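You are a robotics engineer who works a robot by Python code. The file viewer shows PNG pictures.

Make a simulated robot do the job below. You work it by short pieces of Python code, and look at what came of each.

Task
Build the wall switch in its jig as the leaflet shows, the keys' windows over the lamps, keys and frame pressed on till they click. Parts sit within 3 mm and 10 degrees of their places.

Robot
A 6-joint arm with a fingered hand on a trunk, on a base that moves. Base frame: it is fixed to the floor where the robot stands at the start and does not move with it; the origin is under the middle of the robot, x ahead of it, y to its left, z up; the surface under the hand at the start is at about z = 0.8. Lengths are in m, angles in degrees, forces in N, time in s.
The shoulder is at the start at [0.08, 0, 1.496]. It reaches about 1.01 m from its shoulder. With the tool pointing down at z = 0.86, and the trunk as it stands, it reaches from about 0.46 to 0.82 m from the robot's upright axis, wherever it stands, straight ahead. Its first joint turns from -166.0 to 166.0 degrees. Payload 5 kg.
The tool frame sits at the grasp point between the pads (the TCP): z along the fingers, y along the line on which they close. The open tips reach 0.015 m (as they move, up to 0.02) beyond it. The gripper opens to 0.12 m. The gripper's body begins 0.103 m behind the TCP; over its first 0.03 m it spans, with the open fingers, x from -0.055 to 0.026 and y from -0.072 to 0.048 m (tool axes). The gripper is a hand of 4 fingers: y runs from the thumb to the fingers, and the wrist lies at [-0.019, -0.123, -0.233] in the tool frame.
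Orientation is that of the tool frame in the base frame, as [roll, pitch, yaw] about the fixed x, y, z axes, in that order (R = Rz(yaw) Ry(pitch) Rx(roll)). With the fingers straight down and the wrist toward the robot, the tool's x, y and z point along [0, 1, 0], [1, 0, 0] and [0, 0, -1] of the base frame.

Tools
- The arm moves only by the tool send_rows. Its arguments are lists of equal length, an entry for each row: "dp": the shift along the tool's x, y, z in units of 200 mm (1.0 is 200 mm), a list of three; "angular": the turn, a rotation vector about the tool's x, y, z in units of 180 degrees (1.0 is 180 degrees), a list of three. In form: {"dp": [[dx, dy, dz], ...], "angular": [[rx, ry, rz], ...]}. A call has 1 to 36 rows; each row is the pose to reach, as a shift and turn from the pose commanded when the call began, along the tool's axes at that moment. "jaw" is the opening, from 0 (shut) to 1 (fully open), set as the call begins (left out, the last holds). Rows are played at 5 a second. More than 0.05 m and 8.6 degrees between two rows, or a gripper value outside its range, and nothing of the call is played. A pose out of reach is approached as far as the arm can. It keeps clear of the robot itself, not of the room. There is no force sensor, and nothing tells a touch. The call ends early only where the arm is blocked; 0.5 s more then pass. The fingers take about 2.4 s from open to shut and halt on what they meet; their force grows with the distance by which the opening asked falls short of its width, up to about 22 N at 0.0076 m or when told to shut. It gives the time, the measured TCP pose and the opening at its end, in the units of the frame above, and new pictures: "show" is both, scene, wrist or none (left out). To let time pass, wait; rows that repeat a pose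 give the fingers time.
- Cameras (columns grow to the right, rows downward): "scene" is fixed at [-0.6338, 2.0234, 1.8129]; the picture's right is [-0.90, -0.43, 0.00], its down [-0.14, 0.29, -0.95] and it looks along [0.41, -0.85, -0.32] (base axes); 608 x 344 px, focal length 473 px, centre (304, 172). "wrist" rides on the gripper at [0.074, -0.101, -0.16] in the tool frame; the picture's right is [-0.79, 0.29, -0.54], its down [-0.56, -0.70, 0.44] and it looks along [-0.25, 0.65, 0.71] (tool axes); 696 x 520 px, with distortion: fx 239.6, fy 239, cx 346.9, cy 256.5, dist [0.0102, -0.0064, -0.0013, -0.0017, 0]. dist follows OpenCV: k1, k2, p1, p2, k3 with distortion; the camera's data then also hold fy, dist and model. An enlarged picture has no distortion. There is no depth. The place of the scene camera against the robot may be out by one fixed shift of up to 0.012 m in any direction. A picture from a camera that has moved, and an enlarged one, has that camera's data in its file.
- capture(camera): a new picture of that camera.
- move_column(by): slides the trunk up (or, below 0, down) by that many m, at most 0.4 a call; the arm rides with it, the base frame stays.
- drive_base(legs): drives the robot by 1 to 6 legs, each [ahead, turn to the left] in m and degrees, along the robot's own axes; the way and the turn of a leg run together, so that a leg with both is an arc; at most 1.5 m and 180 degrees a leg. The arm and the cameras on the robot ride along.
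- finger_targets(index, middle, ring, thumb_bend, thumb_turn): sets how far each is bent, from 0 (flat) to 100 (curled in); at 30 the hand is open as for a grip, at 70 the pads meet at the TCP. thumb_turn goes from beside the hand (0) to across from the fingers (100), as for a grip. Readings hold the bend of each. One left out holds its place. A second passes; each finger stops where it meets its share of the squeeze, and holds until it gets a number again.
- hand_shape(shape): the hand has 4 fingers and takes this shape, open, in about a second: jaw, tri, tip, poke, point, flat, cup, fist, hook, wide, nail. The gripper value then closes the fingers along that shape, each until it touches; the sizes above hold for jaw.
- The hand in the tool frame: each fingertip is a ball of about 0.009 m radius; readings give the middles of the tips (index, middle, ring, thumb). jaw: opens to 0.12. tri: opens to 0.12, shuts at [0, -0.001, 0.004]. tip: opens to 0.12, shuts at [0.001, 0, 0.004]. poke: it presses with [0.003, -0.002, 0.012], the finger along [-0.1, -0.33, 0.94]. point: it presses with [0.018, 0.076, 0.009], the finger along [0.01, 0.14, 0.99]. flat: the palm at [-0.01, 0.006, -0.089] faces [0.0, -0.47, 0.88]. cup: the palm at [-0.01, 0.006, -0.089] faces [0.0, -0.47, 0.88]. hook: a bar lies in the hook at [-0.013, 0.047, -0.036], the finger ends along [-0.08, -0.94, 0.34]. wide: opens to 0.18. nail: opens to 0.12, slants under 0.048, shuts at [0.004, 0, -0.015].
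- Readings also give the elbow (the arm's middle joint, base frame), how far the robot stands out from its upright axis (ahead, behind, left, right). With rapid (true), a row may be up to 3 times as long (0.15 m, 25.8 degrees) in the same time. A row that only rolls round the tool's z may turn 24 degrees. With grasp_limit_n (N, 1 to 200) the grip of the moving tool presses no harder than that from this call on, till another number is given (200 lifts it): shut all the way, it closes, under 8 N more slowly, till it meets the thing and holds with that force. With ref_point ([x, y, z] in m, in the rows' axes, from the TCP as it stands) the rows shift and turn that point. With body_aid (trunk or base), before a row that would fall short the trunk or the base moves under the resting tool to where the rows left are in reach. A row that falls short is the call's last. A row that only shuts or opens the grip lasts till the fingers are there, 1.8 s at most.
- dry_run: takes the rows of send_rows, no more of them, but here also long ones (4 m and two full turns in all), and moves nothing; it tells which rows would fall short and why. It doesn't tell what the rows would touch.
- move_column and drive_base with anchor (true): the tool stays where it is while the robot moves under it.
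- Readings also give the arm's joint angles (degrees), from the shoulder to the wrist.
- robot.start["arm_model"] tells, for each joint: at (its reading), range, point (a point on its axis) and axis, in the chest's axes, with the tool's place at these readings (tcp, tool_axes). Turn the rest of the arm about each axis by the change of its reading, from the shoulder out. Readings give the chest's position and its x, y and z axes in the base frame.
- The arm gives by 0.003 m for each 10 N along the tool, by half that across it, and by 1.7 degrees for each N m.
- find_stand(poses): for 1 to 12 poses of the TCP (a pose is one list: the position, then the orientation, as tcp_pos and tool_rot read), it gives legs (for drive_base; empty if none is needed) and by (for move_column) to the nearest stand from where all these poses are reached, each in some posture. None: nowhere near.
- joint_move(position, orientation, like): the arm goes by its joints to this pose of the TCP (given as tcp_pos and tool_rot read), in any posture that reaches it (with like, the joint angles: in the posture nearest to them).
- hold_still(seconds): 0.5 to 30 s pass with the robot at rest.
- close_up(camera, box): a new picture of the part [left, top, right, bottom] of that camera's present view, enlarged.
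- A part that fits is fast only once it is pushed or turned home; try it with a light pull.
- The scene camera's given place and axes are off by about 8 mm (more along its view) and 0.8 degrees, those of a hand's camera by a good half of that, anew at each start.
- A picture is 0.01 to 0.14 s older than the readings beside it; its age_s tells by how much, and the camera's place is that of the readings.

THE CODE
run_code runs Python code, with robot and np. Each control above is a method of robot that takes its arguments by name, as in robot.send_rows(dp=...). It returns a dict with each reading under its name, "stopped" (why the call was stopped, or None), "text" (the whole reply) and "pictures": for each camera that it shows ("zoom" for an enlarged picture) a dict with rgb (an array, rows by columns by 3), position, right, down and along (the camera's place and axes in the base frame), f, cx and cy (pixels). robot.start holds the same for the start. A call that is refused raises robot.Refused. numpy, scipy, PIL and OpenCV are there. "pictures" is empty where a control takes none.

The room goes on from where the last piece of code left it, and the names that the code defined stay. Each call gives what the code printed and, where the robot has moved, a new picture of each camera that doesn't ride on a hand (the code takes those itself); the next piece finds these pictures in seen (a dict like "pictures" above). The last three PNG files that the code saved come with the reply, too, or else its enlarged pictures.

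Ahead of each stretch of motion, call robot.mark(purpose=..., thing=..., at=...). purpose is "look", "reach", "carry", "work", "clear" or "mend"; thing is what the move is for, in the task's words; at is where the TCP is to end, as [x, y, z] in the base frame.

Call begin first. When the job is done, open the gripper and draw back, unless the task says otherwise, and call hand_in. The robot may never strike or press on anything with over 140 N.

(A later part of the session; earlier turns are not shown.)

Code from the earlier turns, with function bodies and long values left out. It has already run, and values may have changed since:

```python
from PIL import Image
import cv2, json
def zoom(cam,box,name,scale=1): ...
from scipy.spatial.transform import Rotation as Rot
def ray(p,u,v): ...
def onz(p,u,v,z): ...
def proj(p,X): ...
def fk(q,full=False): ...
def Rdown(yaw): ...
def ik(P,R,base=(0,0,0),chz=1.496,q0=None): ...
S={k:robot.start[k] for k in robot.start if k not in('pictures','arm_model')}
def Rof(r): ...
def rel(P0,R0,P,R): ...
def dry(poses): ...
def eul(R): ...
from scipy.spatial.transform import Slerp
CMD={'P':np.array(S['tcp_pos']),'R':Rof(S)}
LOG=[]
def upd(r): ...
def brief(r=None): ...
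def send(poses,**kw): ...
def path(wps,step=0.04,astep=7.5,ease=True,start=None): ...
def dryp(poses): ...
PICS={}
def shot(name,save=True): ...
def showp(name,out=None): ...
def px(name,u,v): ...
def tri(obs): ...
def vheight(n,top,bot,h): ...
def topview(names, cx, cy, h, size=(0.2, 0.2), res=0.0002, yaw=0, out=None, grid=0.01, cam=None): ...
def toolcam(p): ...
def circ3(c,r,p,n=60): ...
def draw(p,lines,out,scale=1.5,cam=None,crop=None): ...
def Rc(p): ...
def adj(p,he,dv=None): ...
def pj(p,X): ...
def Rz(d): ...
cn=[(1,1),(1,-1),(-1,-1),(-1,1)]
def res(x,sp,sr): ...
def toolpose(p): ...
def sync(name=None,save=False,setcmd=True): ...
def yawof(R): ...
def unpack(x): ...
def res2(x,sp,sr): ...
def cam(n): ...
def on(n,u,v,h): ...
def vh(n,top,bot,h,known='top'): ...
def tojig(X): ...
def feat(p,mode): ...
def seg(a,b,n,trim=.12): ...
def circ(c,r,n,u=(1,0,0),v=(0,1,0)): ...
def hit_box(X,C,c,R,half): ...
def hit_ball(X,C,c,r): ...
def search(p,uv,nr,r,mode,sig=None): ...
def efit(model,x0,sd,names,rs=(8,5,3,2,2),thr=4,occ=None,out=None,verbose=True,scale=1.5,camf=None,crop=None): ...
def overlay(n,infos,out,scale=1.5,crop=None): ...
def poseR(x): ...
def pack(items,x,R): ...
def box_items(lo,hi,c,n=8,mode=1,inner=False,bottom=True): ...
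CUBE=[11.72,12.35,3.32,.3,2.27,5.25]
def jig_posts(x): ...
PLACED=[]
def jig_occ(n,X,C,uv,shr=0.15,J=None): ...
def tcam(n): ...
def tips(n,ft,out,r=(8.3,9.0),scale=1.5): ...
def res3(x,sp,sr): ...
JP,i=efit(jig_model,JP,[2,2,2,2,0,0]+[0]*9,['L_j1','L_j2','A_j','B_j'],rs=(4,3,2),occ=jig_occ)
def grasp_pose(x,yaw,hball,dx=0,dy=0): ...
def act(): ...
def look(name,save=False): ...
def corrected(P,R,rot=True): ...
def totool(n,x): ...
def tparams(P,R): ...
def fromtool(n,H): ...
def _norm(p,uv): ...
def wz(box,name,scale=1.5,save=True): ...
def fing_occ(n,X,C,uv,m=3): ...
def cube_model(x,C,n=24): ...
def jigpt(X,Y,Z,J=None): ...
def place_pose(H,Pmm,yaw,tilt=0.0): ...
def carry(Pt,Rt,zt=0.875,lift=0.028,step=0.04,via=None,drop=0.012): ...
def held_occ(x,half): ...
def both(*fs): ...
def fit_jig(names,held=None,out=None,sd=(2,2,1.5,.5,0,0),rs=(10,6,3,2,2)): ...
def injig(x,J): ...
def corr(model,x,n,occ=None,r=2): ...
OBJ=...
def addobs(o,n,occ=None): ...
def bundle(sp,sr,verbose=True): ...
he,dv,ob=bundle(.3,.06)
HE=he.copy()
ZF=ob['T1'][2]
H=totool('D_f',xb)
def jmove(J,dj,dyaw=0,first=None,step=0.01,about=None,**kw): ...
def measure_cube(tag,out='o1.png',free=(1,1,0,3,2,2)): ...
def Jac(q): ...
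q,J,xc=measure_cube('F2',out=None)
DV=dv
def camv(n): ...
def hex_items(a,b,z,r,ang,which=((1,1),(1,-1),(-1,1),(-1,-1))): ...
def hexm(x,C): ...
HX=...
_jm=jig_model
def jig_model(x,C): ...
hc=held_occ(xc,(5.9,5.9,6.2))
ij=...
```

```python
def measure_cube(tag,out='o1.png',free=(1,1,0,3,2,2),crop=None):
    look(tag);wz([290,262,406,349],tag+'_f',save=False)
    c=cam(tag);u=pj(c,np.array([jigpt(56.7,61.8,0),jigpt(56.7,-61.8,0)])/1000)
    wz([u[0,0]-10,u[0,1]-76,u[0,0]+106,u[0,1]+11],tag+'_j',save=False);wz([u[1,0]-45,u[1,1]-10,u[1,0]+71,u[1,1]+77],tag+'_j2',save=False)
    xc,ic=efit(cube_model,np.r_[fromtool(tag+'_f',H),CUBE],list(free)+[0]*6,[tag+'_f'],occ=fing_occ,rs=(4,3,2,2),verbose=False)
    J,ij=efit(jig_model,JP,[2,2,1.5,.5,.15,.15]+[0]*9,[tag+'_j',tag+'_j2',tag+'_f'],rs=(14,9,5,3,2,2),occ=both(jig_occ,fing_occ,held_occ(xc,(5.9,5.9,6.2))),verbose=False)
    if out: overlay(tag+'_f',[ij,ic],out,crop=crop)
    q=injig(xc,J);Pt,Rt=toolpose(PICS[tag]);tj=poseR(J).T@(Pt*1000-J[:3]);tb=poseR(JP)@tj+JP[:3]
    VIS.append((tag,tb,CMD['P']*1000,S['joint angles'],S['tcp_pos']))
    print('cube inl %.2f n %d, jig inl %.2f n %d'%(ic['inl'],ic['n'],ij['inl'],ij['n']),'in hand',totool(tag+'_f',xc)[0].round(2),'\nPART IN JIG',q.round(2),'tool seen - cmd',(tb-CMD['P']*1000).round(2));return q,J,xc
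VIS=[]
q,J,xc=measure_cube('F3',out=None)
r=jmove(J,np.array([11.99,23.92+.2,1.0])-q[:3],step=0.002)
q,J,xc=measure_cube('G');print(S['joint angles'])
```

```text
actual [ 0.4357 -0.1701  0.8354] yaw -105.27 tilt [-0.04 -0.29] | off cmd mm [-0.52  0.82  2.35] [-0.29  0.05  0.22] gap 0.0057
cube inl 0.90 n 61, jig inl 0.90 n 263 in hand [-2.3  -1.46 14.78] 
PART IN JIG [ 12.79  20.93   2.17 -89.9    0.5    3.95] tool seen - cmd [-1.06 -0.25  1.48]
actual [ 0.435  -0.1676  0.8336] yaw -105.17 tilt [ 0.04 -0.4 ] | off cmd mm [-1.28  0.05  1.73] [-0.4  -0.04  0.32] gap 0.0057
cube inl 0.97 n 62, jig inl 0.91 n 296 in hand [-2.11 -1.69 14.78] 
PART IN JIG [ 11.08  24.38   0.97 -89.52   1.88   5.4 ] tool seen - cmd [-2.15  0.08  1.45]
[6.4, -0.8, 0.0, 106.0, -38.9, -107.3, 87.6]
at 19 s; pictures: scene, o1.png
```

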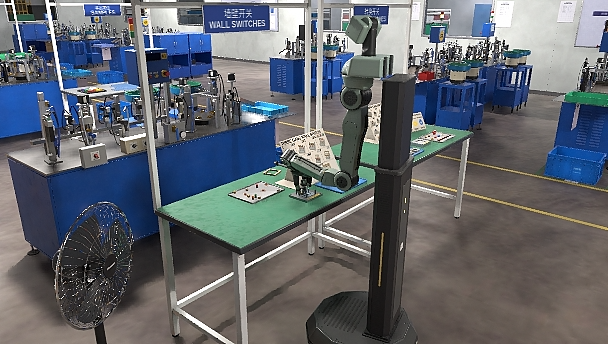

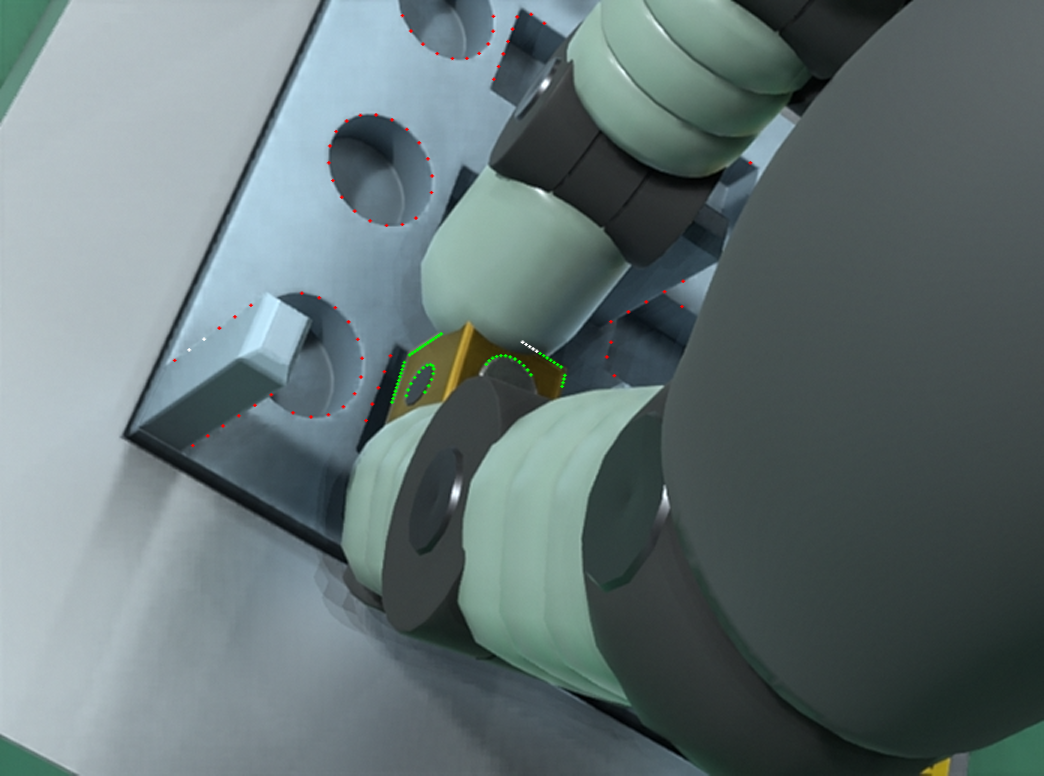

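```python
r=jmove(J,[1.0,-0.1,-0.3],step=0.002)
q,J,xc=measure_cube('H',crop=20);print(S['joint angles'],S['t'])
for v in VIS:
    qc=ik(v[2]/1000,CMD['R'],chz=1.421,q0=v[3])[0];print(v[0],(v[1]-v[2]).round(2),qc.round(2),v[3])
```

```text
actual [ 0.4372 -0.1666  0.833 ] yaw -105.18 tilt [ 0.1  -0.34] | off cmd mm [-0.07  1.39  1.44] [-0.34 -0.1   0.31] gap 0.0057
cube inl 0.95 n 61, jig inl 0.84 n 251 in hand [-2.27 -1.51 14.78] 
PART IN JIG [ 12.61  24.19   0.6  -89.68   0.81   4.31] tool seen - cmd [-1.46 -0.05  1.37]
[6.5, -0.6, 0.0, 105.7, -38.8, -107.1, 87.7] 19.7
F3 [-1.06 -0.25  1.48] [   7.27   -0.46    0.    105.76  -38.54 -107.08   87.08] [7.0, -0.5, 0.0, 106.0, -38.9, -107.2, 87.0]
G [-2.15  0.08  1.45] [   6.76   -0.54    0.    105.65  -38.52 -107.23   87.6 ] [6.4, -0.8, 0.0, 106.0, -38.9, -107.3, 87.6]
H [-1.46 -0.05  1.37] [   6.8    -0.41    0.    105.46  -38.51 -107.16   87.61] [6.5, -0.6, 0.0, 105.7, -38.8, -107.1, 87.7]
at 20 s; pictures: scene, o1.png
```

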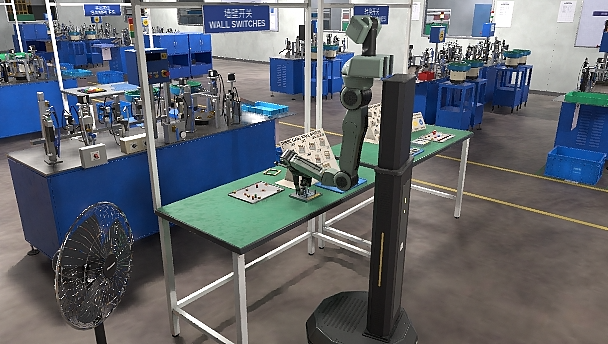

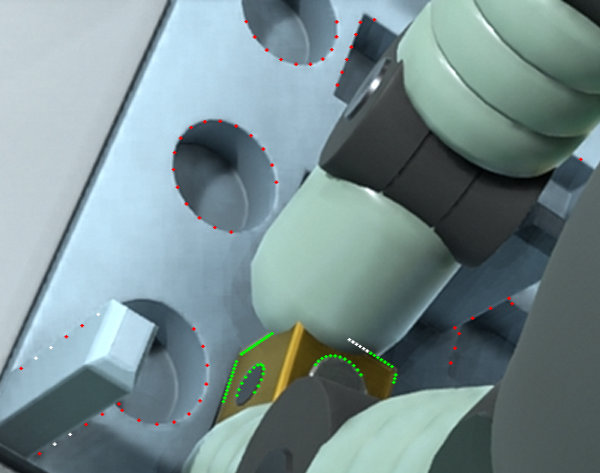

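```python
d=poseR(J)@np.array([-0.3,0,0])/1000;P0=CMD['P'].copy()
r=send([(P0+d+[0,0,-.0007],CMD['R']),(P0+d*1.3+[0,0,-.0016],CMD['R'])])
q,J,xc=measure_cube('I',crop=20,free=(1,1,.3,3,3,3));print(S['joint angles'],S['t'],S['fingertips'])
```

```text
actual [ 0.4362 -0.1668  0.8322] yaw -105.26 tilt [ 0.01 -0.35] | off cmd mm [-0.65  1.11  2.21] [-0.35 -0.01  0.23] gap 0.0059
cube inl 0.92 n 79, jig inl 0.85 n 257 in hand [-2.01 -1.99 14.65] 
PART IN JIG [ 12.3   24.18   0.49 -89.24   2.23   5.18] tool seen - cmd [-1.76 -0.47  2.74]
[6.5, -0.7, 0.0, 105.7, -38.9, -107.0, 87.7] 20.3 [[0.0019, 0.0135, 0.0051], [-0.0105, -0.0028, -0.0664], [-0.0334, -0.0063, -0.077], [-0.0003, -0.014, 0.0042]]
at 20 s; pictures: scene, o1.png
```

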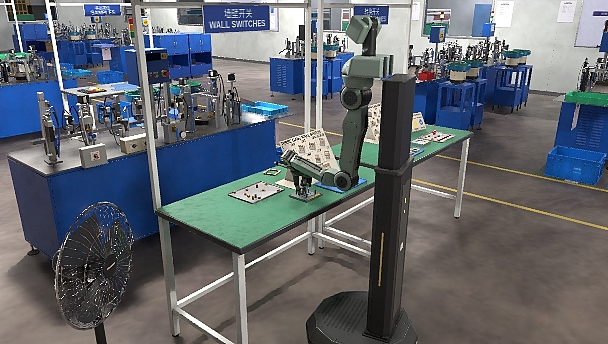

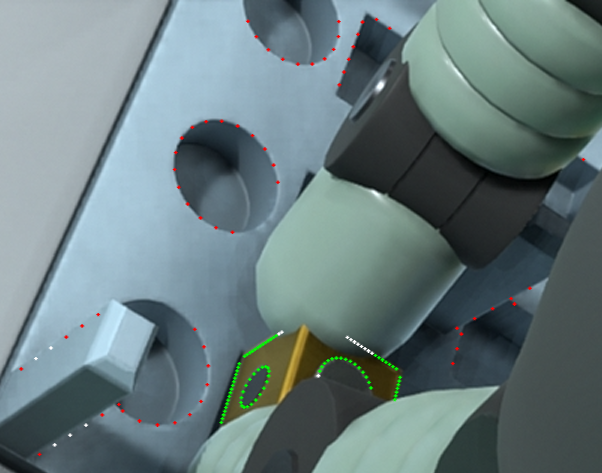

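```python
def sq(X,Y,a,z,J): return np.array([jigpt(X+sx*a,Y+sy*a,z,J) for sx,sy in cn+cn[:1]])/1000
def crop_view(n,cx,cy,w,h,s,lines=(),gamma=0.7):
    p=PICS[n];im=p['rgb'][cy-h//2:cy+h//2,cx-w//2:cx+w//2];im=cv2.resize(im,None,fx=s,fy=s,interpolation=cv2.INTER_CUBIC)
    im=((im/255.)**gamma*255).astype(np.uint8).copy()
    for L,col in lines:
        uv=(pj(cam(n),L)-[cx-w//2,cy-h//2]+.5)*s-.5;cv2.polylines(im,[np.round(uv*16).astype(np.int32)],False,col,1,cv2.LINE_AA,4)
    return im
a=crop_view('I_f',305,255,170,120,3)
b=crop_view('I_f',305,255,170,120,3,[(sq(11.99,23.92,6.45,0,J),(255,0,0))])
c=crop_view('H_f',305,255,170,120,3);d=crop_view('G_f',305,255,170,120,3)
Image.fromarray(np.vstack([np.hstack([a,b]),np.hstack([c,d])])).save('o1.png')
zoom('scene',[290,175,325,200],'sc.png',1.5);
```

```text
at 20 s; pictures: o1.png, sc.png
```

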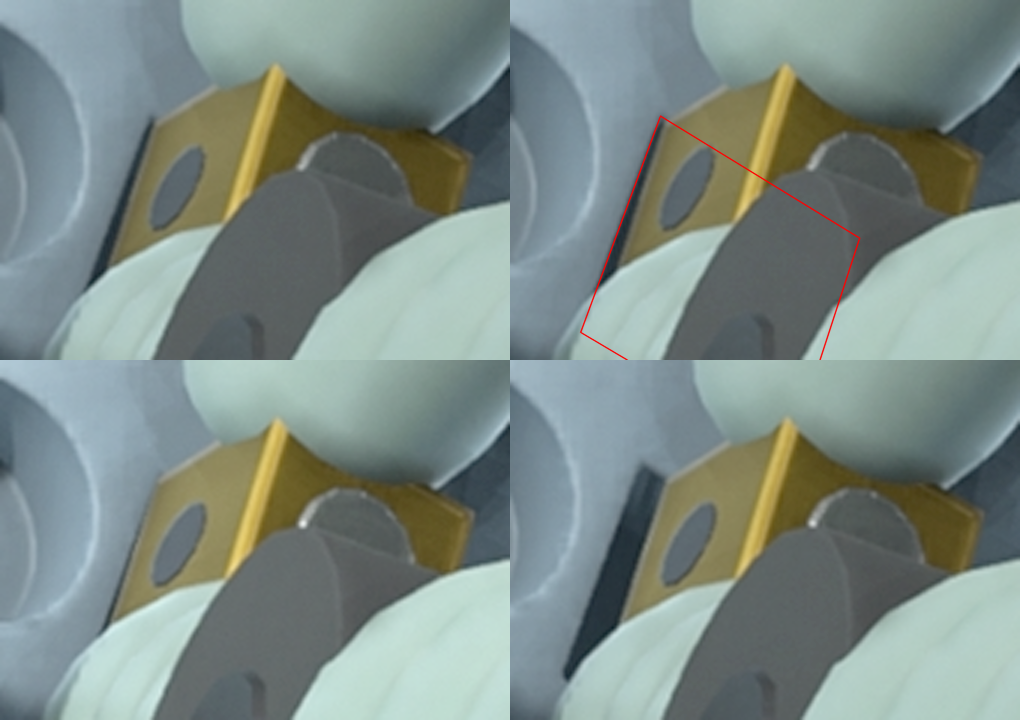

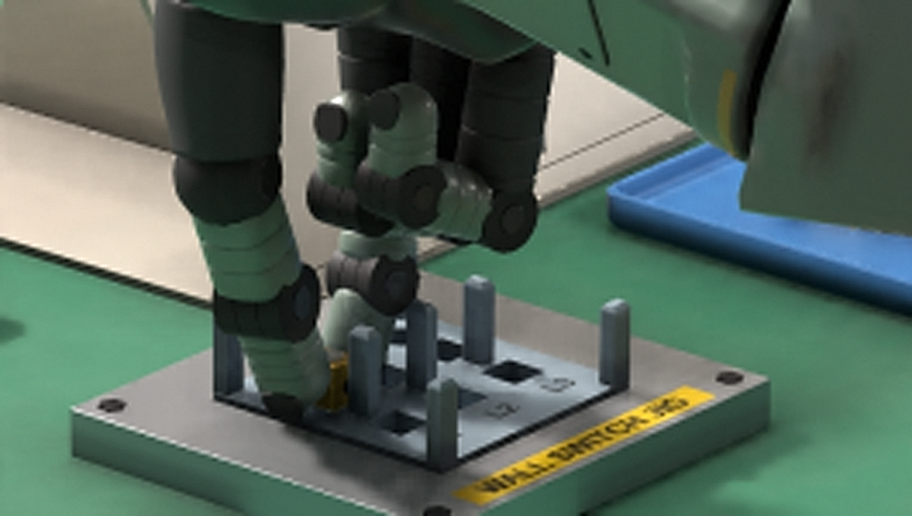

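```python
robot.mark(purpose='clear',thing='terminal in the back pocket of L1',at=(CMD['P']+[0,0,.03]).tolist())
r=send([(CMD['P'],CMD['R'])],jaw=0.17);look('K');print(S['t'],S['fingertips'])
wz([290,262,406,349],'K_f')
```

```text
actual [ 0.4352 -0.1679  0.8308] yaw -105.27 tilt [ 0.06 -0.32] | off cmd mm [-1.63  0.01  0.88] [-0.32 -0.06  0.22] gap 0.0211
21.8 [[0.0011, 0.0202, 0.0043], [-0.0111, -0.0038, -0.0574], [-0.0335, -0.0083, -0.0661], [-0.0001, -0.0209, 0.0039]]
at 22 s; pictures: scene, K_f.png
```

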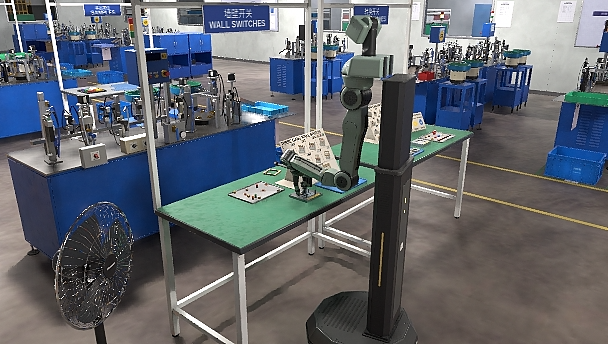

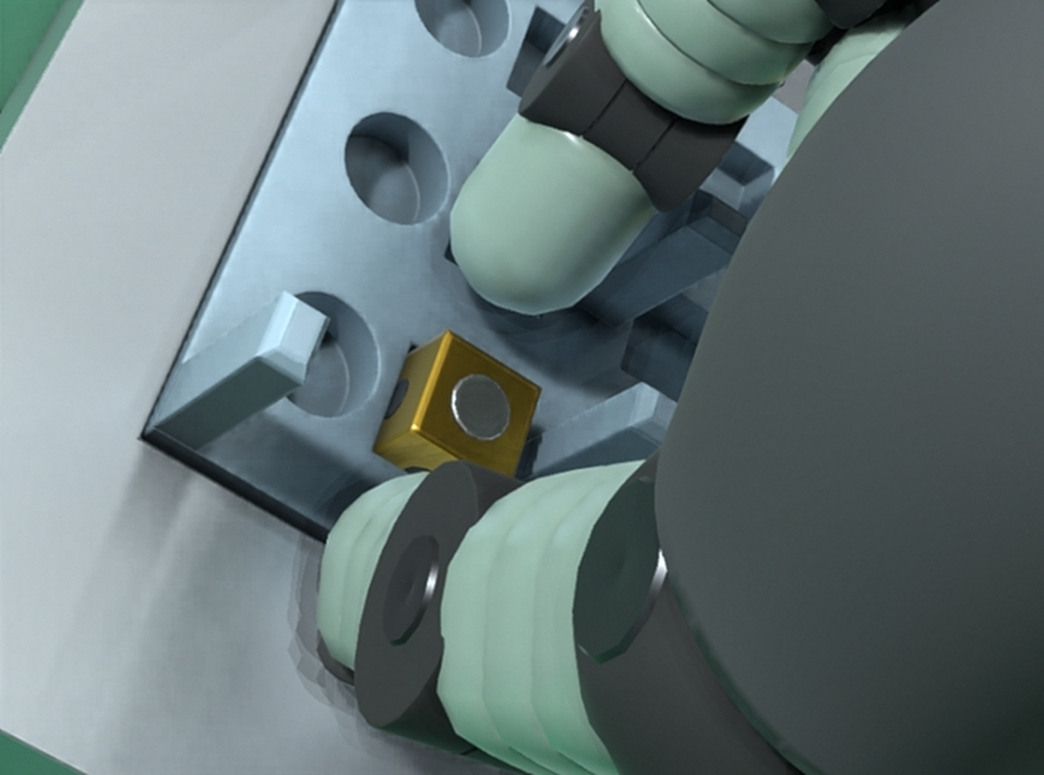

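```python
def jig_tiles(tag):
    c=cam(tag);u=pj(c,np.array([jigpt(56.7,61.8,0),jigpt(56.7,-61.8,0)])/1000)
    wz([u[0,0]-10,u[0,1]-76,u[0,0]+106,u[0,1]+11],tag+'_j',save=False);wz([u[1,0]-45,u[1,1]-10,u[1,0]+71,u[1,1]+77],tag+'_j2',save=False)
def jig_here(tag,extra=None,names=None):
    oc=both(jig_occ,fing_occ,*([extra] if extra else []))
    return efit(jig_model,JP,[2,2,1.5,.5,.15,.15]+[0]*9,names or [tag+'_j',tag+'_j2',tag+'_f'],rs=(14,9,5,3,2,2),occ=oc,verbose=False)
def below(J,z=0.5): return lambda n,X,C,uv:((X-J[:3])@poseR(J))[:,2]<z
def seated_cube(tag,X,Y,out='o1.png'):
    jig_tiles(tag);J,ij=jig_here(tag)
    best=None
    for z in(-6.1,-4,-2,0):
        x,i=efit(cube_model,np.r_[jigpt(X,Y,z,J),J[3]-90,0,0,CUBE],[.5,.5,2,3,4,4]+[0]*6,[tag+'_f'],occ=both(fing_occ,below(J)),rs=(8,5,3,2,2),verbose=False)
        if best is None or i['n']*i['inl']>best[1]['n']*best[1]['inl']: best=x,i
    x,i=best;print('seated:',injig(x,J).round(2),'n',i['n'],'inl %.2f'%i['inl'],'jig inl %.2f'%ij['inl'])
    Pt,Rt=toolpose(PICS[tag]);tb=poseR(JP)@poseR(J).T@(Pt*1000-J[:3])+JP[:3];print('tool seen - cmd',(tb-CMD['P']*1000).round(2),'tool in jig',(poseR(J).T@(Pt*1000-J[:3])).round(2))
    if out: overlay(tag+'_f',[ij,i],out,crop=20)
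    return injig(x,J)
PLACED.append(([11.99-5.9,23.92-5.9,0],[11.99+5.9,23.92+5.9,6.3]))
seated_cube('K',11.99,23.92)
```

```text
seated: [ 11.85  24.2   -5.32 -90.45  -0.56   0.09] n 99 inl 0.79 jig inl 0.85
tool seen - cmd [-1.95 -0.12  1.31] tool in jig [14.01 22.51 13.72]
at 22 s; pictures: o1.png
```

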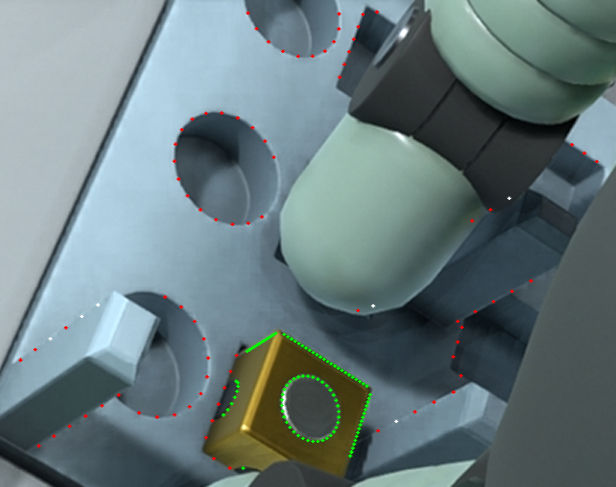

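```python
def sect(names,c,yaw,h,size=(0.05,0.04),res=0.0001):
    return [topview([n],c[0]/1000,c[1]/1000,h/1000,size,res,yaw=yaw,cam=camv)[0] for n in names]
ims=[np.hstack(sect(['s_d','L_t','C_t','E_t'],OBJ['T6'],-13.6,h,(0.04,0.04),0.00014)) for h in(ZF+6,ZF+9)]
ims+=[np.hstack(sect(['s_b','A_b','B_c','C_b'],OBJ['T5'],-13.6,h,(0.04,0.04),0.00014)) for h in(ZF+6,ZF+9)]
im=np.vstack(ims).copy();n_=ims[0].shape[0]
for k in range(4):
    for d in(-15,-10,-5,0,5,10,15):
        y=int(k*n_+n_/2-d/0.14)
        for x in range(0,im.shape[1],n_): cv2.line(im,(x,y),(x+(16 if d else 30),y),(255,0,0),1)
Image.fromarray(im).save('o1.png')
```

```text
at 22 s; pictures: o1.png
```

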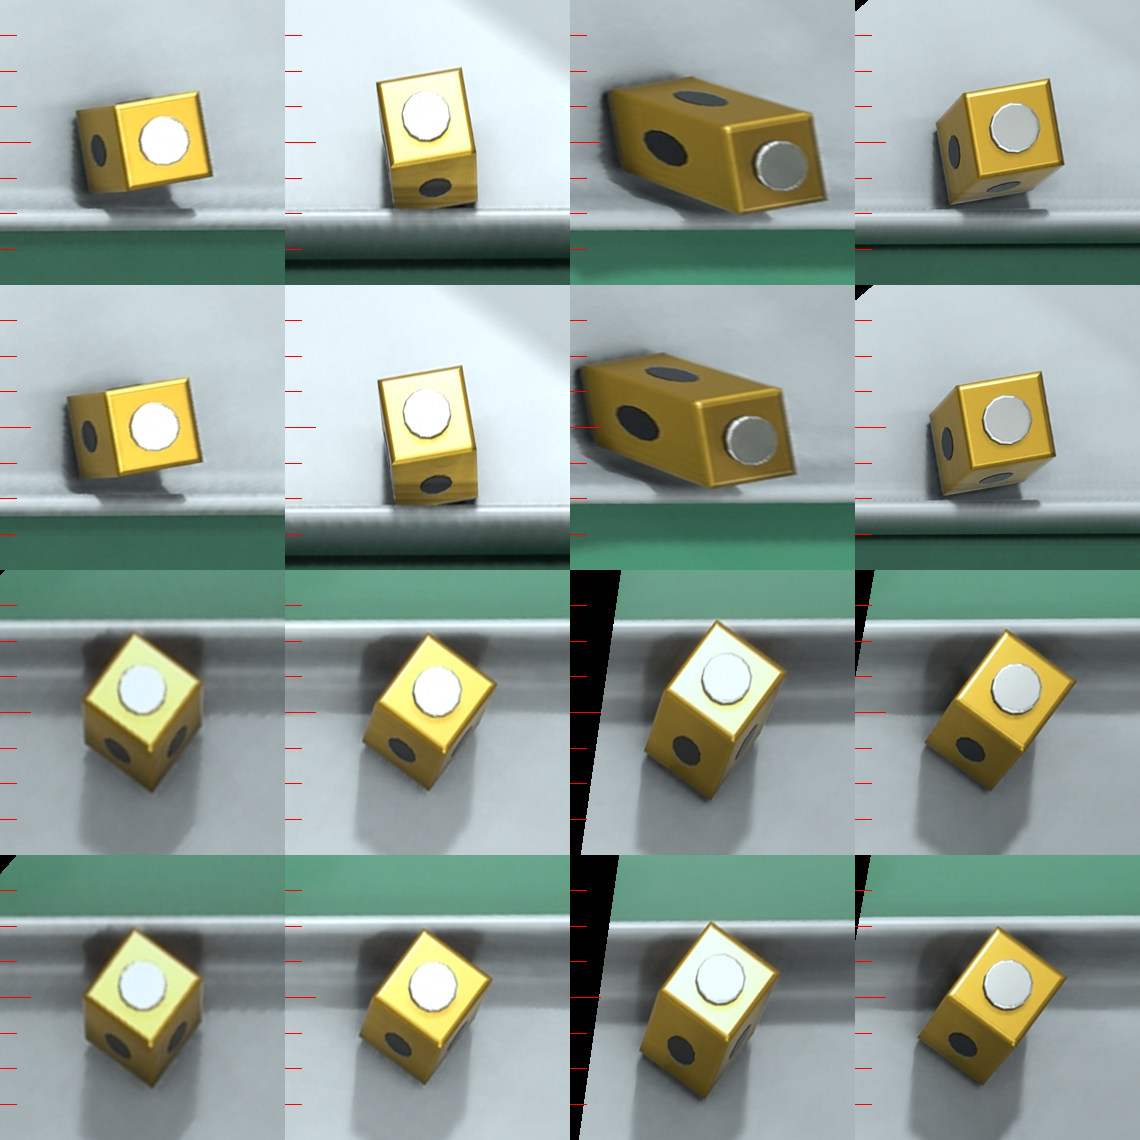

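```python
print('leaflet corner',onz(cam('E'),283,241,(ZF-2)/1000),onz(cam('L'),202,279,(ZF-2)/1000))
def transit(Pt,Rt,zt=0.872,up=0.026,down=0.022,via=None,step=0.04,P0=None,R0=None,tail=(.45,.8,.95,1)):
    P0=CMD['P'].copy() if P0 is None else P0;R0=CMD['R'] if R0 is None else R0;Pt=np.array(Pt,float)
    d=Pt-P0;d[2]=0;L=np.linalg.norm(d);u=d/max(L,1e-6);sl=Slerp([0,1],Rot.from_matrix([R0,Rt]));Z=np.array([0,0,1.])
    rows=[(P0+Z*up*f,R0) for f in((.3,1) if up<.03 else (.2,.55,1))] if up>0 else []
    a=P0+u*min(.03,L/4);a[2]=max(zt-.005,P0[2]+up);b=Pt-u*min(.03,L/4);b[2]=max(zt-.005,Pt[2]+down)
    w=[(a,sl(.12).as_matrix())]
    if via is not None: w.append((np.array(via,float),sl(.5).as_matrix()))
    w+=[(b,sl(.9).as_matrix()),(Pt+Z*down,Rt)]
    rows+=path(w,step=step,astep=7.6,start=rows[-1] if rows else None)
    rows+=[(Pt+Z*down*(1-f),Rt) for f in tail]
    return rows
def go(rows,**kw):
    t=dryp(rows);assert t.startswith('every'),t
    return send(rows,**kw)
OFF_T=np.array([-0.1,-0.3,0.75]);OFF_J=np.array([-1.6,-0.1,1.4])   # seen minus commanded, mm
def pinch_pose(x,yaw,h,dx,dy=1.3):
    R=Rdown(yaw);return (np.array([x[0],x[1],x[2]+h])+R@[dx,dy,0])/1000,R
def best_tool(tag):
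    p=PICS[tag];return (p['P']+np.array(S['tcp_pos'])+(fk(S['joint angles'])[0]+[0,0,CHZ[0]-.0003]))/3
CHZ=[1.421]
def see_cube(tag,o,out='o1.png',search_r=(16,10,6,3,2,2)):
    look(tag);u=pj(cam(tag),(np.array(OBJ[o][:3])+[0,0,6])/1000)[0]
    wz([u[0]-58,u[1]-44,u[0]+58,u[1]+43],tag+'_f',save=False)
    dz=(PICS[tag]['P']-best_tool(tag))[2]*1000
    x,i=efit(cube_model,np.r_[OBJ[o][:2],ZF+dz,OBJ[o][3],0,0,CUBE],[3,3,0,4,0,0]+[0]*6,[tag+'_f'],occ=fing_occ,rs=search_r,out=out,scale=1)
    h=totool(tag+'_f',x);print('part in tool',h[0].round(2),'yaw diff %.1f'%((x[3]-yawof(PICS[tag]['Rt'])+45)%90-45),'best-cmd',((best_tool(tag)-CMD['P'])*1000).round(2),'fing',S['fingertips'][0],S['fingertips'][3]);return x,h,i
Pg,Rg=pinch_pose(OBJ['T6'],OBJ['T6'][3],17.3+4,3.0)
robot.mark(purpose='reach',thing='second terminal',at=(Pg-[0,0,.004]).tolist())
rows=transit(Pg-OFF_T/1000,Rg,zt=0.868,up=0.028,down=0.018);print(np.array([a for a,b in rows]))
r=go(rows,jaw=0.17)
x,h,i=see_cube('M','T6')
```

```text
leaflet corner [ 0.4878 -0.2428  0.8047] [ 0.4856 -0.2432  0.8047]
[[ 0.4369 -0.1679  0.8384]
 [ 0.4369 -0.1679  0.858 ]
 [ 0.4575 -0.1684  0.8623]
 [ 0.496  -0.1694  0.863 ]
 [ 0.5348 -0.1704  0.863 ]
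 [ 0.5699 -0.1713  0.8568]
 [ 0.5843 -0.1717  0.8453]
 [ 0.5843 -0.1717  0.8372]
 [ 0.5843 -0.1717  0.8309]
 [ 0.5843 -0.1717  0.8282]
 [ 0.5843 -0.1717  0.8273]]
actual [ 0.5841 -0.1714  0.8288] yaw -93.25 tilt [-0.22 -0.12] | off cmd mm [-0.15  0.32  1.54] [-0.12  0.22  0.21] gap 0.0201
fit [ 583.59 -169.27  807.92  -94.09    0.      0.     11.72   12.35    3.32    0.3     2.27    5.25] n 158/158 inl 0.76 med 0.41 sd [0.02 0.02 0.   0.28 0.   0.   0.   0.   0.   0.   0.   0.  ]
part in tool [-0.59 -2.13 20.89] yaw diff -0.8 best-cmd [-0.8   1.02  0.35] fing [0.0015, 0.0188, 0.0056] [-0.0001, -0.0209, 0.0039]
at 24 s; pictures: scene, o1.png
```

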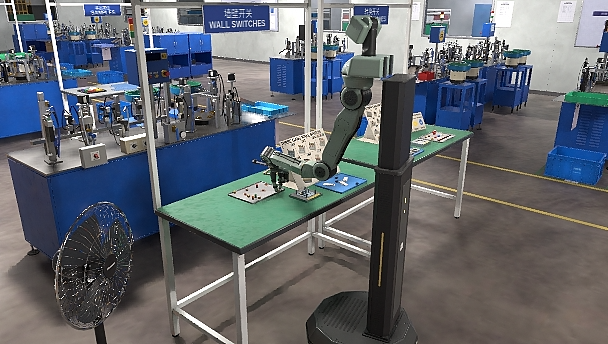

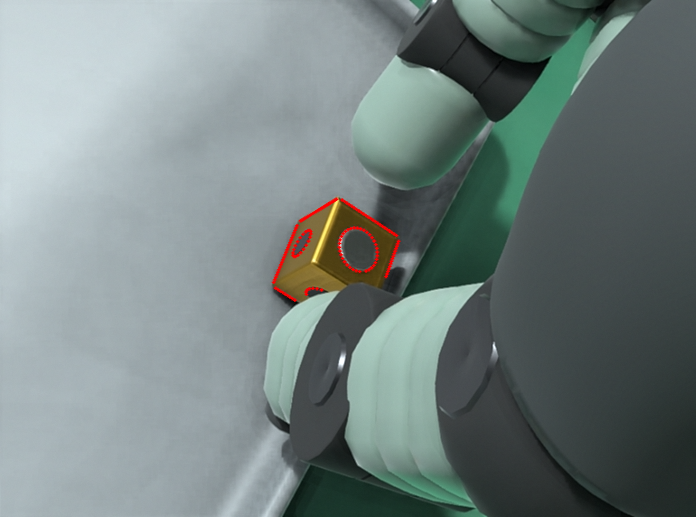

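```python
ONTRAY=['T1','T3','T4','T5','T6']
def localize(tag,objs,verbose=True):
    """correction (mm, base) to add to this view's camera place, from terminals of known place"""
    rows=[];c=cam(tag);C=c['position']*1000
    for o in objs:
        X=np.array(OBJ[o][:3])+[0,0,6];u=pj(c,X/1000)[0]
        if not(12<u[0]<684 and 12<u[1]<508) or (X-C)@c['along']<0: continue
        l=np.clip(u[0]-58,0,580);t=np.clip(u[1]-44,0,433);n=tag+'_'+o;wz([l,t,l+116,t+87],n,save=False)
        x,i=efit(cube_model,np.r_[OBJ[o],0,0,CUBE],[3,3,0,1,0,0]+[0]*6,[n],occ=fing_occ,rs=(18,10,6,3,2,2),verbose=False)
        if i['n']>60 and i['inl']>.6: rows.append((o,(X-C)[:2]/(C-X)[2],x[:2]-np.array(OBJ[o][:2]),i['inl']))
    A=np.vstack([np.c_[-np.eye(2),-r[1]] for r in rows]);b=np.concatenate([r[2] for r in rows])
    A=np.vstack([A/.15,np.eye(3)/1.0]);b=np.r_[b/.15,0,0,0];d=np.linalg.lstsq(A,b,rcond=None)[0]
    if verbose: print('localize',[(r[0],r[2].round(2).tolist()) for r in rows],'d',d.round(2),'sd',np.sqrt(np.diag(np.linalg.inv(A.T@A))).round(2),'res',((A@d-b)*.15)[:-3].round(2),'seen-cmd',((PICS[tag]['P']-CMD['P'])*1000+d).round(2))
    return d
d=localize('M',ONTRAY)
for n,x_ in(('C_f',np.r_[OBJ['T2'],0,0,CUBE]),('M_f',x)):
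    efit(cube_model,x_,[3,3,3,4,0,0]+[0]*6,[n],occ=fing_occ,rs=(4,3,2,2))
showp('M','o1')
```

```text
localize [('T3', [1.88, 0.49]), ('T4', [1.87, 0.37]), ('T6', [1.82, 0.55])] d [-1.84 -0.47 -0.  ] sd [0.09 0.09 0.17] res [-0.04 -0.02 -0.03  0.1   0.02 -0.09] seen-cmd [-1.99 -0.14  1.54]
fit [713.01 -82.93 807.64 -57.4    0.     0.    11.72  12.35   3.32   0.3    2.27   5.25] n 158/158 inl 0.87 med 0.34 sd [0.02 0.24 0.33 0.25 0.   0.   0.   0.   0.   0.   0.   0.  ]
fit [ 582.65 -170.56  805.71  -93.96    0.      0.     11.72   12.35    3.32    0.3     2.27    5.25] n 159/159 inl 0.85 med 0.21 sd [0.15 0.19 0.33 0.23 0.   0.   0.   0.   0.   0.   0.   0.  ]
at 24 s; pictures: o1.png
```

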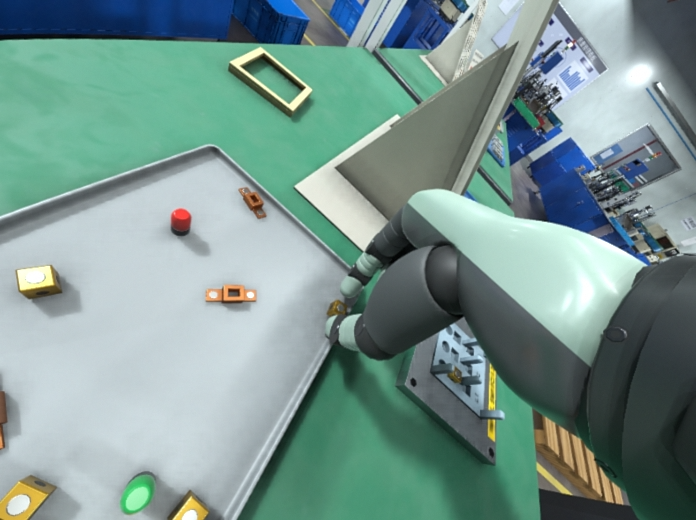

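```python
DV['M']=np.r_[d,0,0,0]
for nm,bx in dict(M_b2=[175,250,291,337],M_b3=[160,165,276,252],M_fr=[212,38,328,125]).items(): wz(bx,nm,save=False)
def part_in_tool(tag,o,d):
    P,R=toolpose(PICS[tag]);return R.T@(np.array(OBJ[o][:3])-(P*1000+d))
def final_pinch(tag,h,want,dyaw=0,force=5,step=0.003):
    print('part in tool',h.round(2),'want',want)
    P=CMD['P']+CMD['R']@(h-np.array(want))/1000;R=Rz(dyaw)@CMD['R']
    send(path([(P,R)],step=step,ease=False))
    r=send([(CMD['P'],CMD['R'])],jaw=0,grasp_limit_n=force);print('pinched',r['finger_gap'],r['fingertips'][0],r['fingertips'][3])
def inhand_cube(tag,objs,yaw0,out='o1.png'):
    look(tag);d=localize(tag,objs);wz([290,262,406,349],tag+'_f',save=False);P,R=toolpose(PICS[tag])
    x0=np.r_[P*1000+R@WANT,yaw0,0,0,CUBE];x0[2]=ZF-d[2]
    x,i=efit(cube_model,x0,[1,1,0,3,2,2]+[0]*6,[tag+'_f'],occ=fing_occ,rs=(10,6,4,3,2,2),out=out,scale=3,crop=70)
    H=totool(tag+'_f',x);print('H',H[0].round(2));return H
WANT=np.array([-3,-1.3,17.3])
final_pinch('M',part_in_tool('M','T6',d),WANT)
ONTRAY.remove('T6')
H=inhand_cube('N',ONTRAY,OBJ['T6'][3])
```

```text
part in tool [-1.02 -1.31 22.09] want [-3.  -1.3 17.3]
pinched 0.0064 [0.0017, 0.0111, 0.0053] [0.0005, -0.0137, 0.0026]
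actual [ 0.5849 -0.1725  0.8242] yaw -93.21 tilt [-0.14 -0.16] | off cmd mm [-1.33 -0.65  1.69] [-0.16  0.15  0.25] gap 0.0064
localize [('T3', [0.12, -0.48]), ('T4', [-0.01, -0.12])] d [-0.23  0.27  0.58] sd [0.15 0.11 0.36] res [ 0.03  0.06 -0.03 -0.05] seen-cmd [-1.55 -0.38  2.27]
fit [ 581.98 -169.61  806.15  -91.12    0.32   -0.28   11.72   12.35    3.32    0.3     2.27    5.25] n 32/32 inl 1.00 med 0.11 sd [0.08 0.1  0.   0.95 0.55 0.96 0.   0.   0.   0.   0.   0.  ]
H [-3.07 -2.75 18.03]
at 27 s; pictures: scene, o1.png
```

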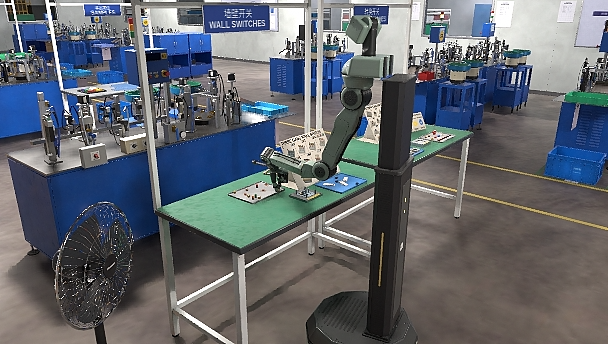

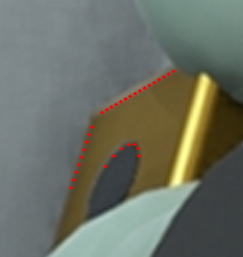

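```python
def wire(x,lo,hi):
    R=poseR(x);lo=np.array(lo);hi=np.array(hi);V=lambda a,b,c:(x[:3]+R@np.array([(lo,hi)[a][0],(lo,hi)[b][1],(lo,hi)[c][2]]))/1000
    L=[np.array([V(0,0,c),V(1,0,c),V(1,1,c),V(0,1,c),V(0,0,c)]) for c in(0,1)]+[np.array([V(a,b,0),V(a,b,1)]) for a in(0,1) for b in(0,1)]
    return [(l,(255,0,0)) for l in L]
x=np.r_[fromtool('N_f',H),CUBE]
a=crop_view('N_f',315,265,170,130,3);b=crop_view('N_f',315,265,170,130,3,wire(x,[-5.86,-5.86,0],[5.86,5.86,12.35]))
Image.fromarray(np.hstack([a,b])).save('o1.png');showp('N_f');print(S['fingertips'],S['bend'])
```

```text
[[0.0017, 0.0111, 0.0053], [-0.0101, -0.0034, -0.0629], [-0.033, -0.0076, -0.0715], [0.0005, -0.0137, 0.0026]] [67.0, 97.0, 99.0, 67.0, 100.0]
at 27 s; pictures: o1.png, N_f.png
```

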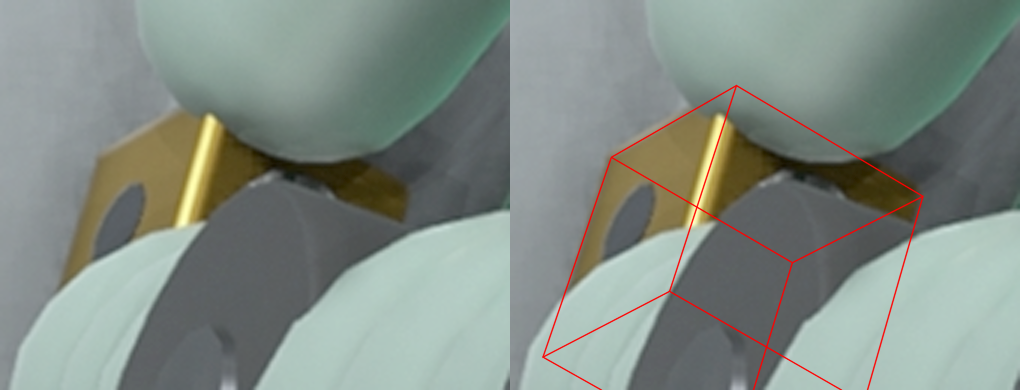

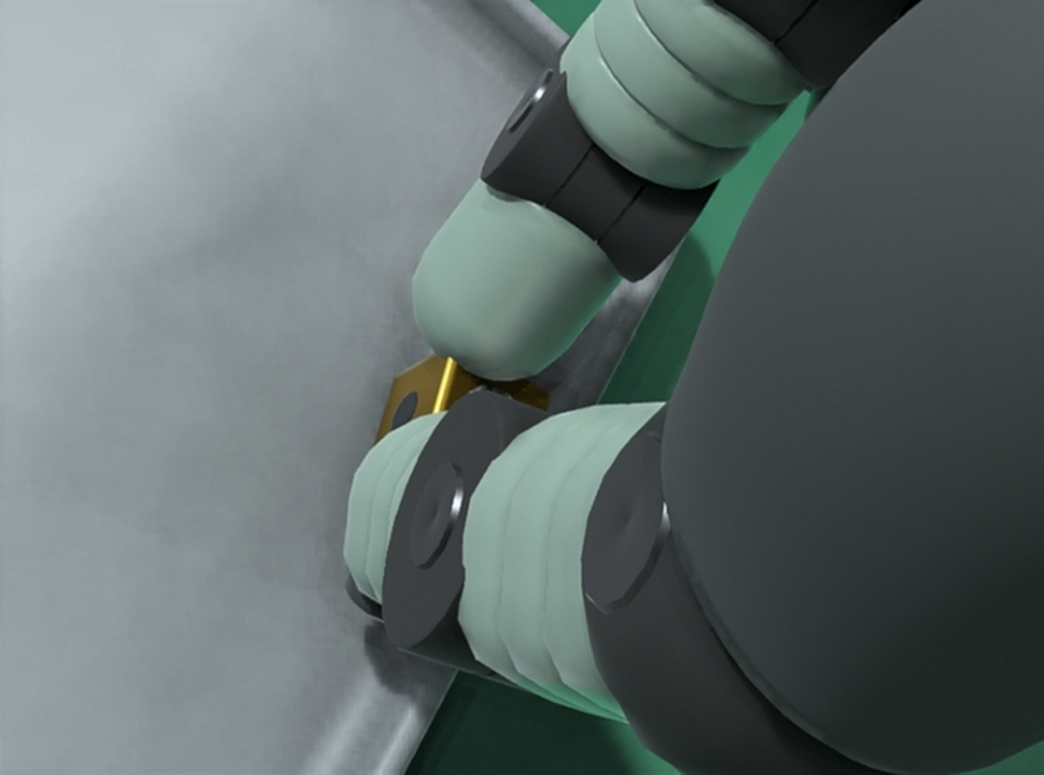

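```python
TGT=(11.99,-23.92)
robot.mark(purpose='carry',thing='terminal to the back pocket of L3',at=place_pose(H,jigpt(*TGT,0),JP[3]-90)[0].tolist())
P0=CMD['P'].copy()
r=send([(P0+[0,0,z],CMD['R']) for z in(.003,.010,.022)]);look('O');print(r['fingertips'],r['finger_gap'])
wz([290,262,406,349],'O_f',save=False)
x,i=efit(cube_model,np.r_[fromtool('O_f',H),CUBE],[1,.3,1,3,3,3]+[0]*6,['O_f'],occ=fing_occ,rs=(6,4,3,2,2));print(totool('O_f',x)[0])
a=crop_view('N_f',315,265,170,130,3);b=crop_view('O_f',315,265,170,130,3,wire(x,[-5.86,-5.86,0],[5.86,5.86,12.35]))
Image.fromarray(np.hstack([a,b])).save('o1.png')
```

```text
actual [ 0.5848 -0.1719  0.8468] yaw -93.23 tilt [-0.24 -0.14] | off cmd mm [-1.44 -0.04  2.28] [-0.14  0.24  0.23] gap 0.0001
[[0.0037, 0.009, 0.0071], [-0.0111, -0.0038, -0.056], [-0.0329, -0.0088, -0.0657], [-0.0009, -0.0109, 0.0043]] 0.0001
fit [ 581.41 -169.03  829.23  -91.67    0.66   -0.54   11.72   12.35    3.32    0.3     2.27    5.25] n 4/8 inl 0.50 med 0.67 sd [0.26 0.27 0.63 2.88 2.97 2.98 0.   0.   0.   0.   0.   0.  ]
[-3.5017 -2.6776 17.5486]
at 28 s; pictures: scene, o1.png
```

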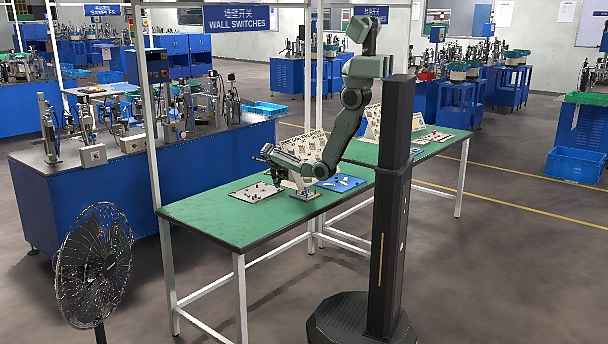

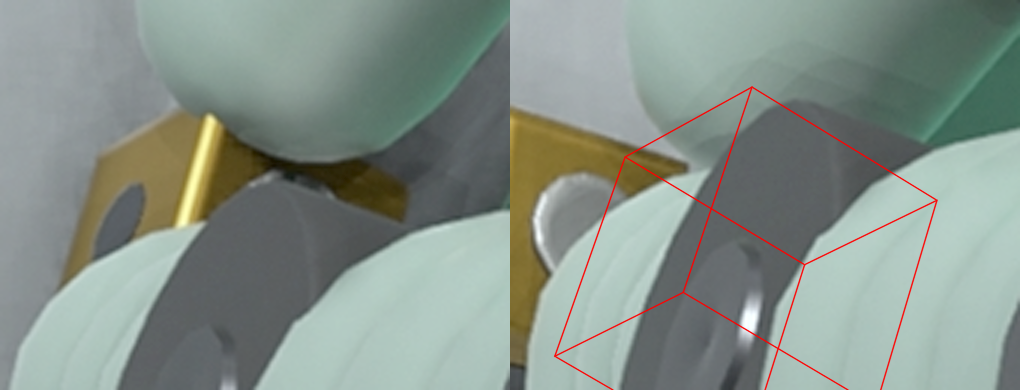

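```python
d=localize('O',ONTRAY)
x,i=efit(cube_model,np.r_[np.array(OBJ['T6'][:3])-d,OBJ['T6'][3],0,0,CUBE],[3,3,0,8,0,0]+[0]*6,['O_f'],occ=fing_occ,rs=(16,10,6,4,3,2,2),out='o1.png')
print(x[:3]+d)
```

```text
localize [('T1', [0.82, 0.03]), ('T3', [1.05, 0.0]), ('T4', [1.17, -0.17])] d [-0.95  0.09 -0.52] sd [0.09 0.09 0.28] res [ 0.03 -0.02 -0.04  0.03 -0.01  0.  ] seen-cmd [-2.39  0.04  1.76]
fit [ 582.33 -170.79  807.24 -112.01    0.      0.     11.72   12.35    3.32    0.3     2.27    5.25] n 42/116 inl 0.64 med 0.58 sd [0.07 0.07 0.   0.62 0.   0.   0.   0.   0.   0.   0.   0.  ]
[ 581.3826 -170.6992  806.7253]
at 28 s; pictures: o1.png
```

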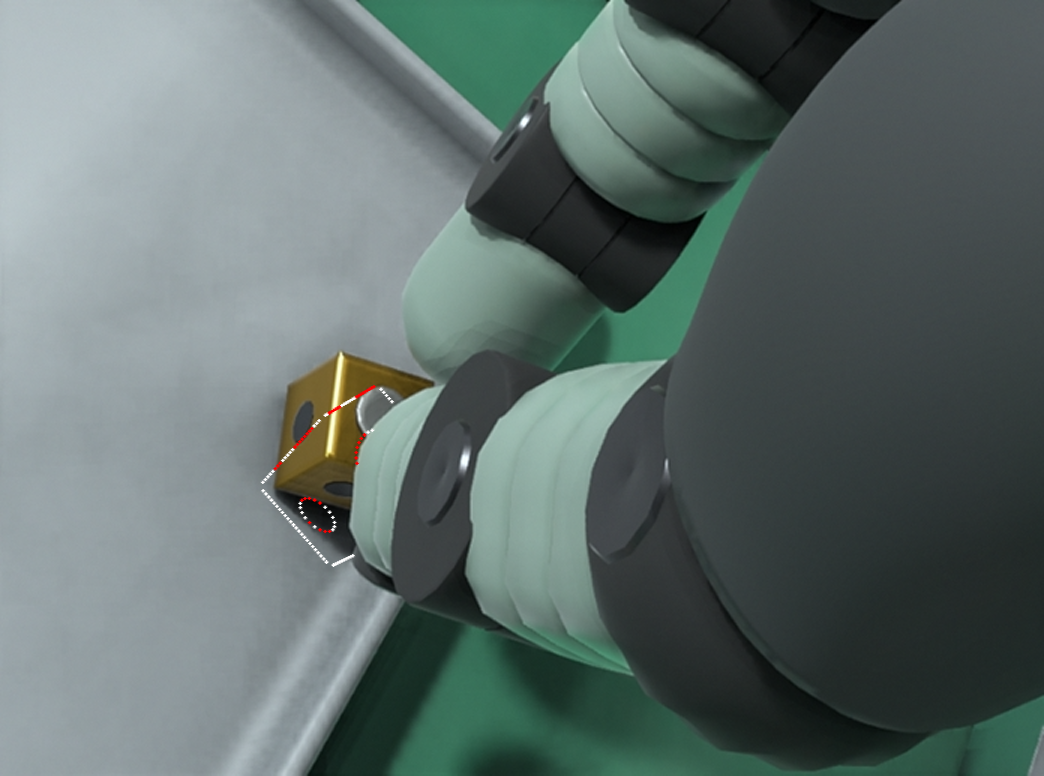

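```python
zt=(ZF-d[2]+12.35)/1000
a=on('O_f',342,352,zt)*1000;b=on('O_f',333,455,zt)*1000;c=on('O_f',382,410,zt+.0003)*1000
yw=np.degrees(np.arctan2(*(a-b)[1::-1]));print(a,b,c,yw)
x,i=efit(cube_model,np.r_[c[:2],ZF-d[2],yw,0,0,CUBE],[3,3,0,8,0,0]+[0]*6,['O_f'],occ=fing_occ,rs=(8,6,4,3,2,2),out='o1.png',crop=40,scale=2)
OBJ['T6']=np.r_[x[:3]+d,x[3]];print(OBJ['T6'])
```

```text
[ 590.5672 -179.8048  819.6056] [ 587.801  -168.6425  819.6056] [ 584.1636 -175.8418  819.9056] -76.08181150217142
fit [ 583.65 -175.22  807.26  -78.41    0.      0.     11.72   12.35    3.32    0.3     2.27    5.25] n 138/138 inl 0.89 med 0.27 sd [0.02 0.02 0.   0.3  0.   0.   0.   0.   0.   0.   0.   0.  ]
[ 582.7031 -175.1275  806.7378  -78.4089]
at 28 s; pictures: o1.png
```

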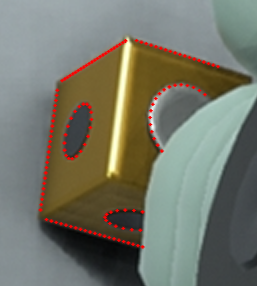

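```python
WANT=np.array([-2.0,-2.4,14.9])
Pg,Rg=pinch_pose(OBJ['T6'],-84,WANT[2]+4,-WANT[0],-WANT[1]);off=np.array([-2.0,-0.1,1.7])/1000
robot.mark(purpose='mend',thing='second terminal, pinched anew after it slipped',at=(Pg-[0,0,.004]).tolist())
Pc=Pg-off
rows=path([(Pc+[0,0,.016],Rg)],step=0.006,astep=4,ease=False)+[(Pc+[0,0,z],Rg) for z in(.009,.003,.0008,0)]
r=go(rows,jaw=0.14);ONTRAY.append('T6')
x,h,i=see_cube('P','T6');d=localize('P',ONTRAY);print(part_in_tool('P','T6',d))
```

```text
actual [ 0.5869 -0.1754  0.8264] yaw -84.12 tilt [-0.09 -0.28] | off cmd mm [-0.02  1.79  2.5 ] [-0.28  0.09 -0.12] gap 0.0156
fit [ 584.   -172.48  806.94  -78.67    0.      0.     11.72   12.35    3.32    0.3     2.27    5.25] n 114/114 inl 0.86 med 0.30 sd [0.02 0.02 0.   0.31 0.   0.   0.   0.   0.   0.   0.   0.  ]
part in tool [-2.57 -3.31 19.49] yaw diff 5.5 best-cmd [0.1  1.05 2.3 ] fing [0.0018, 0.0185, 0.0044] [0.0003, -0.0185, 0.003]
localize [('T6', [1.23, 2.53])] d [-0.72 -1.67  1.31] sd [0.33 0.52 0.81] res [-0.02 -0.04] seen-cmd [-0.74  0.13  3.81]
[-3.2426 -2.3984 21.0092]
at 29 s; pictures: scene, o1.png
```

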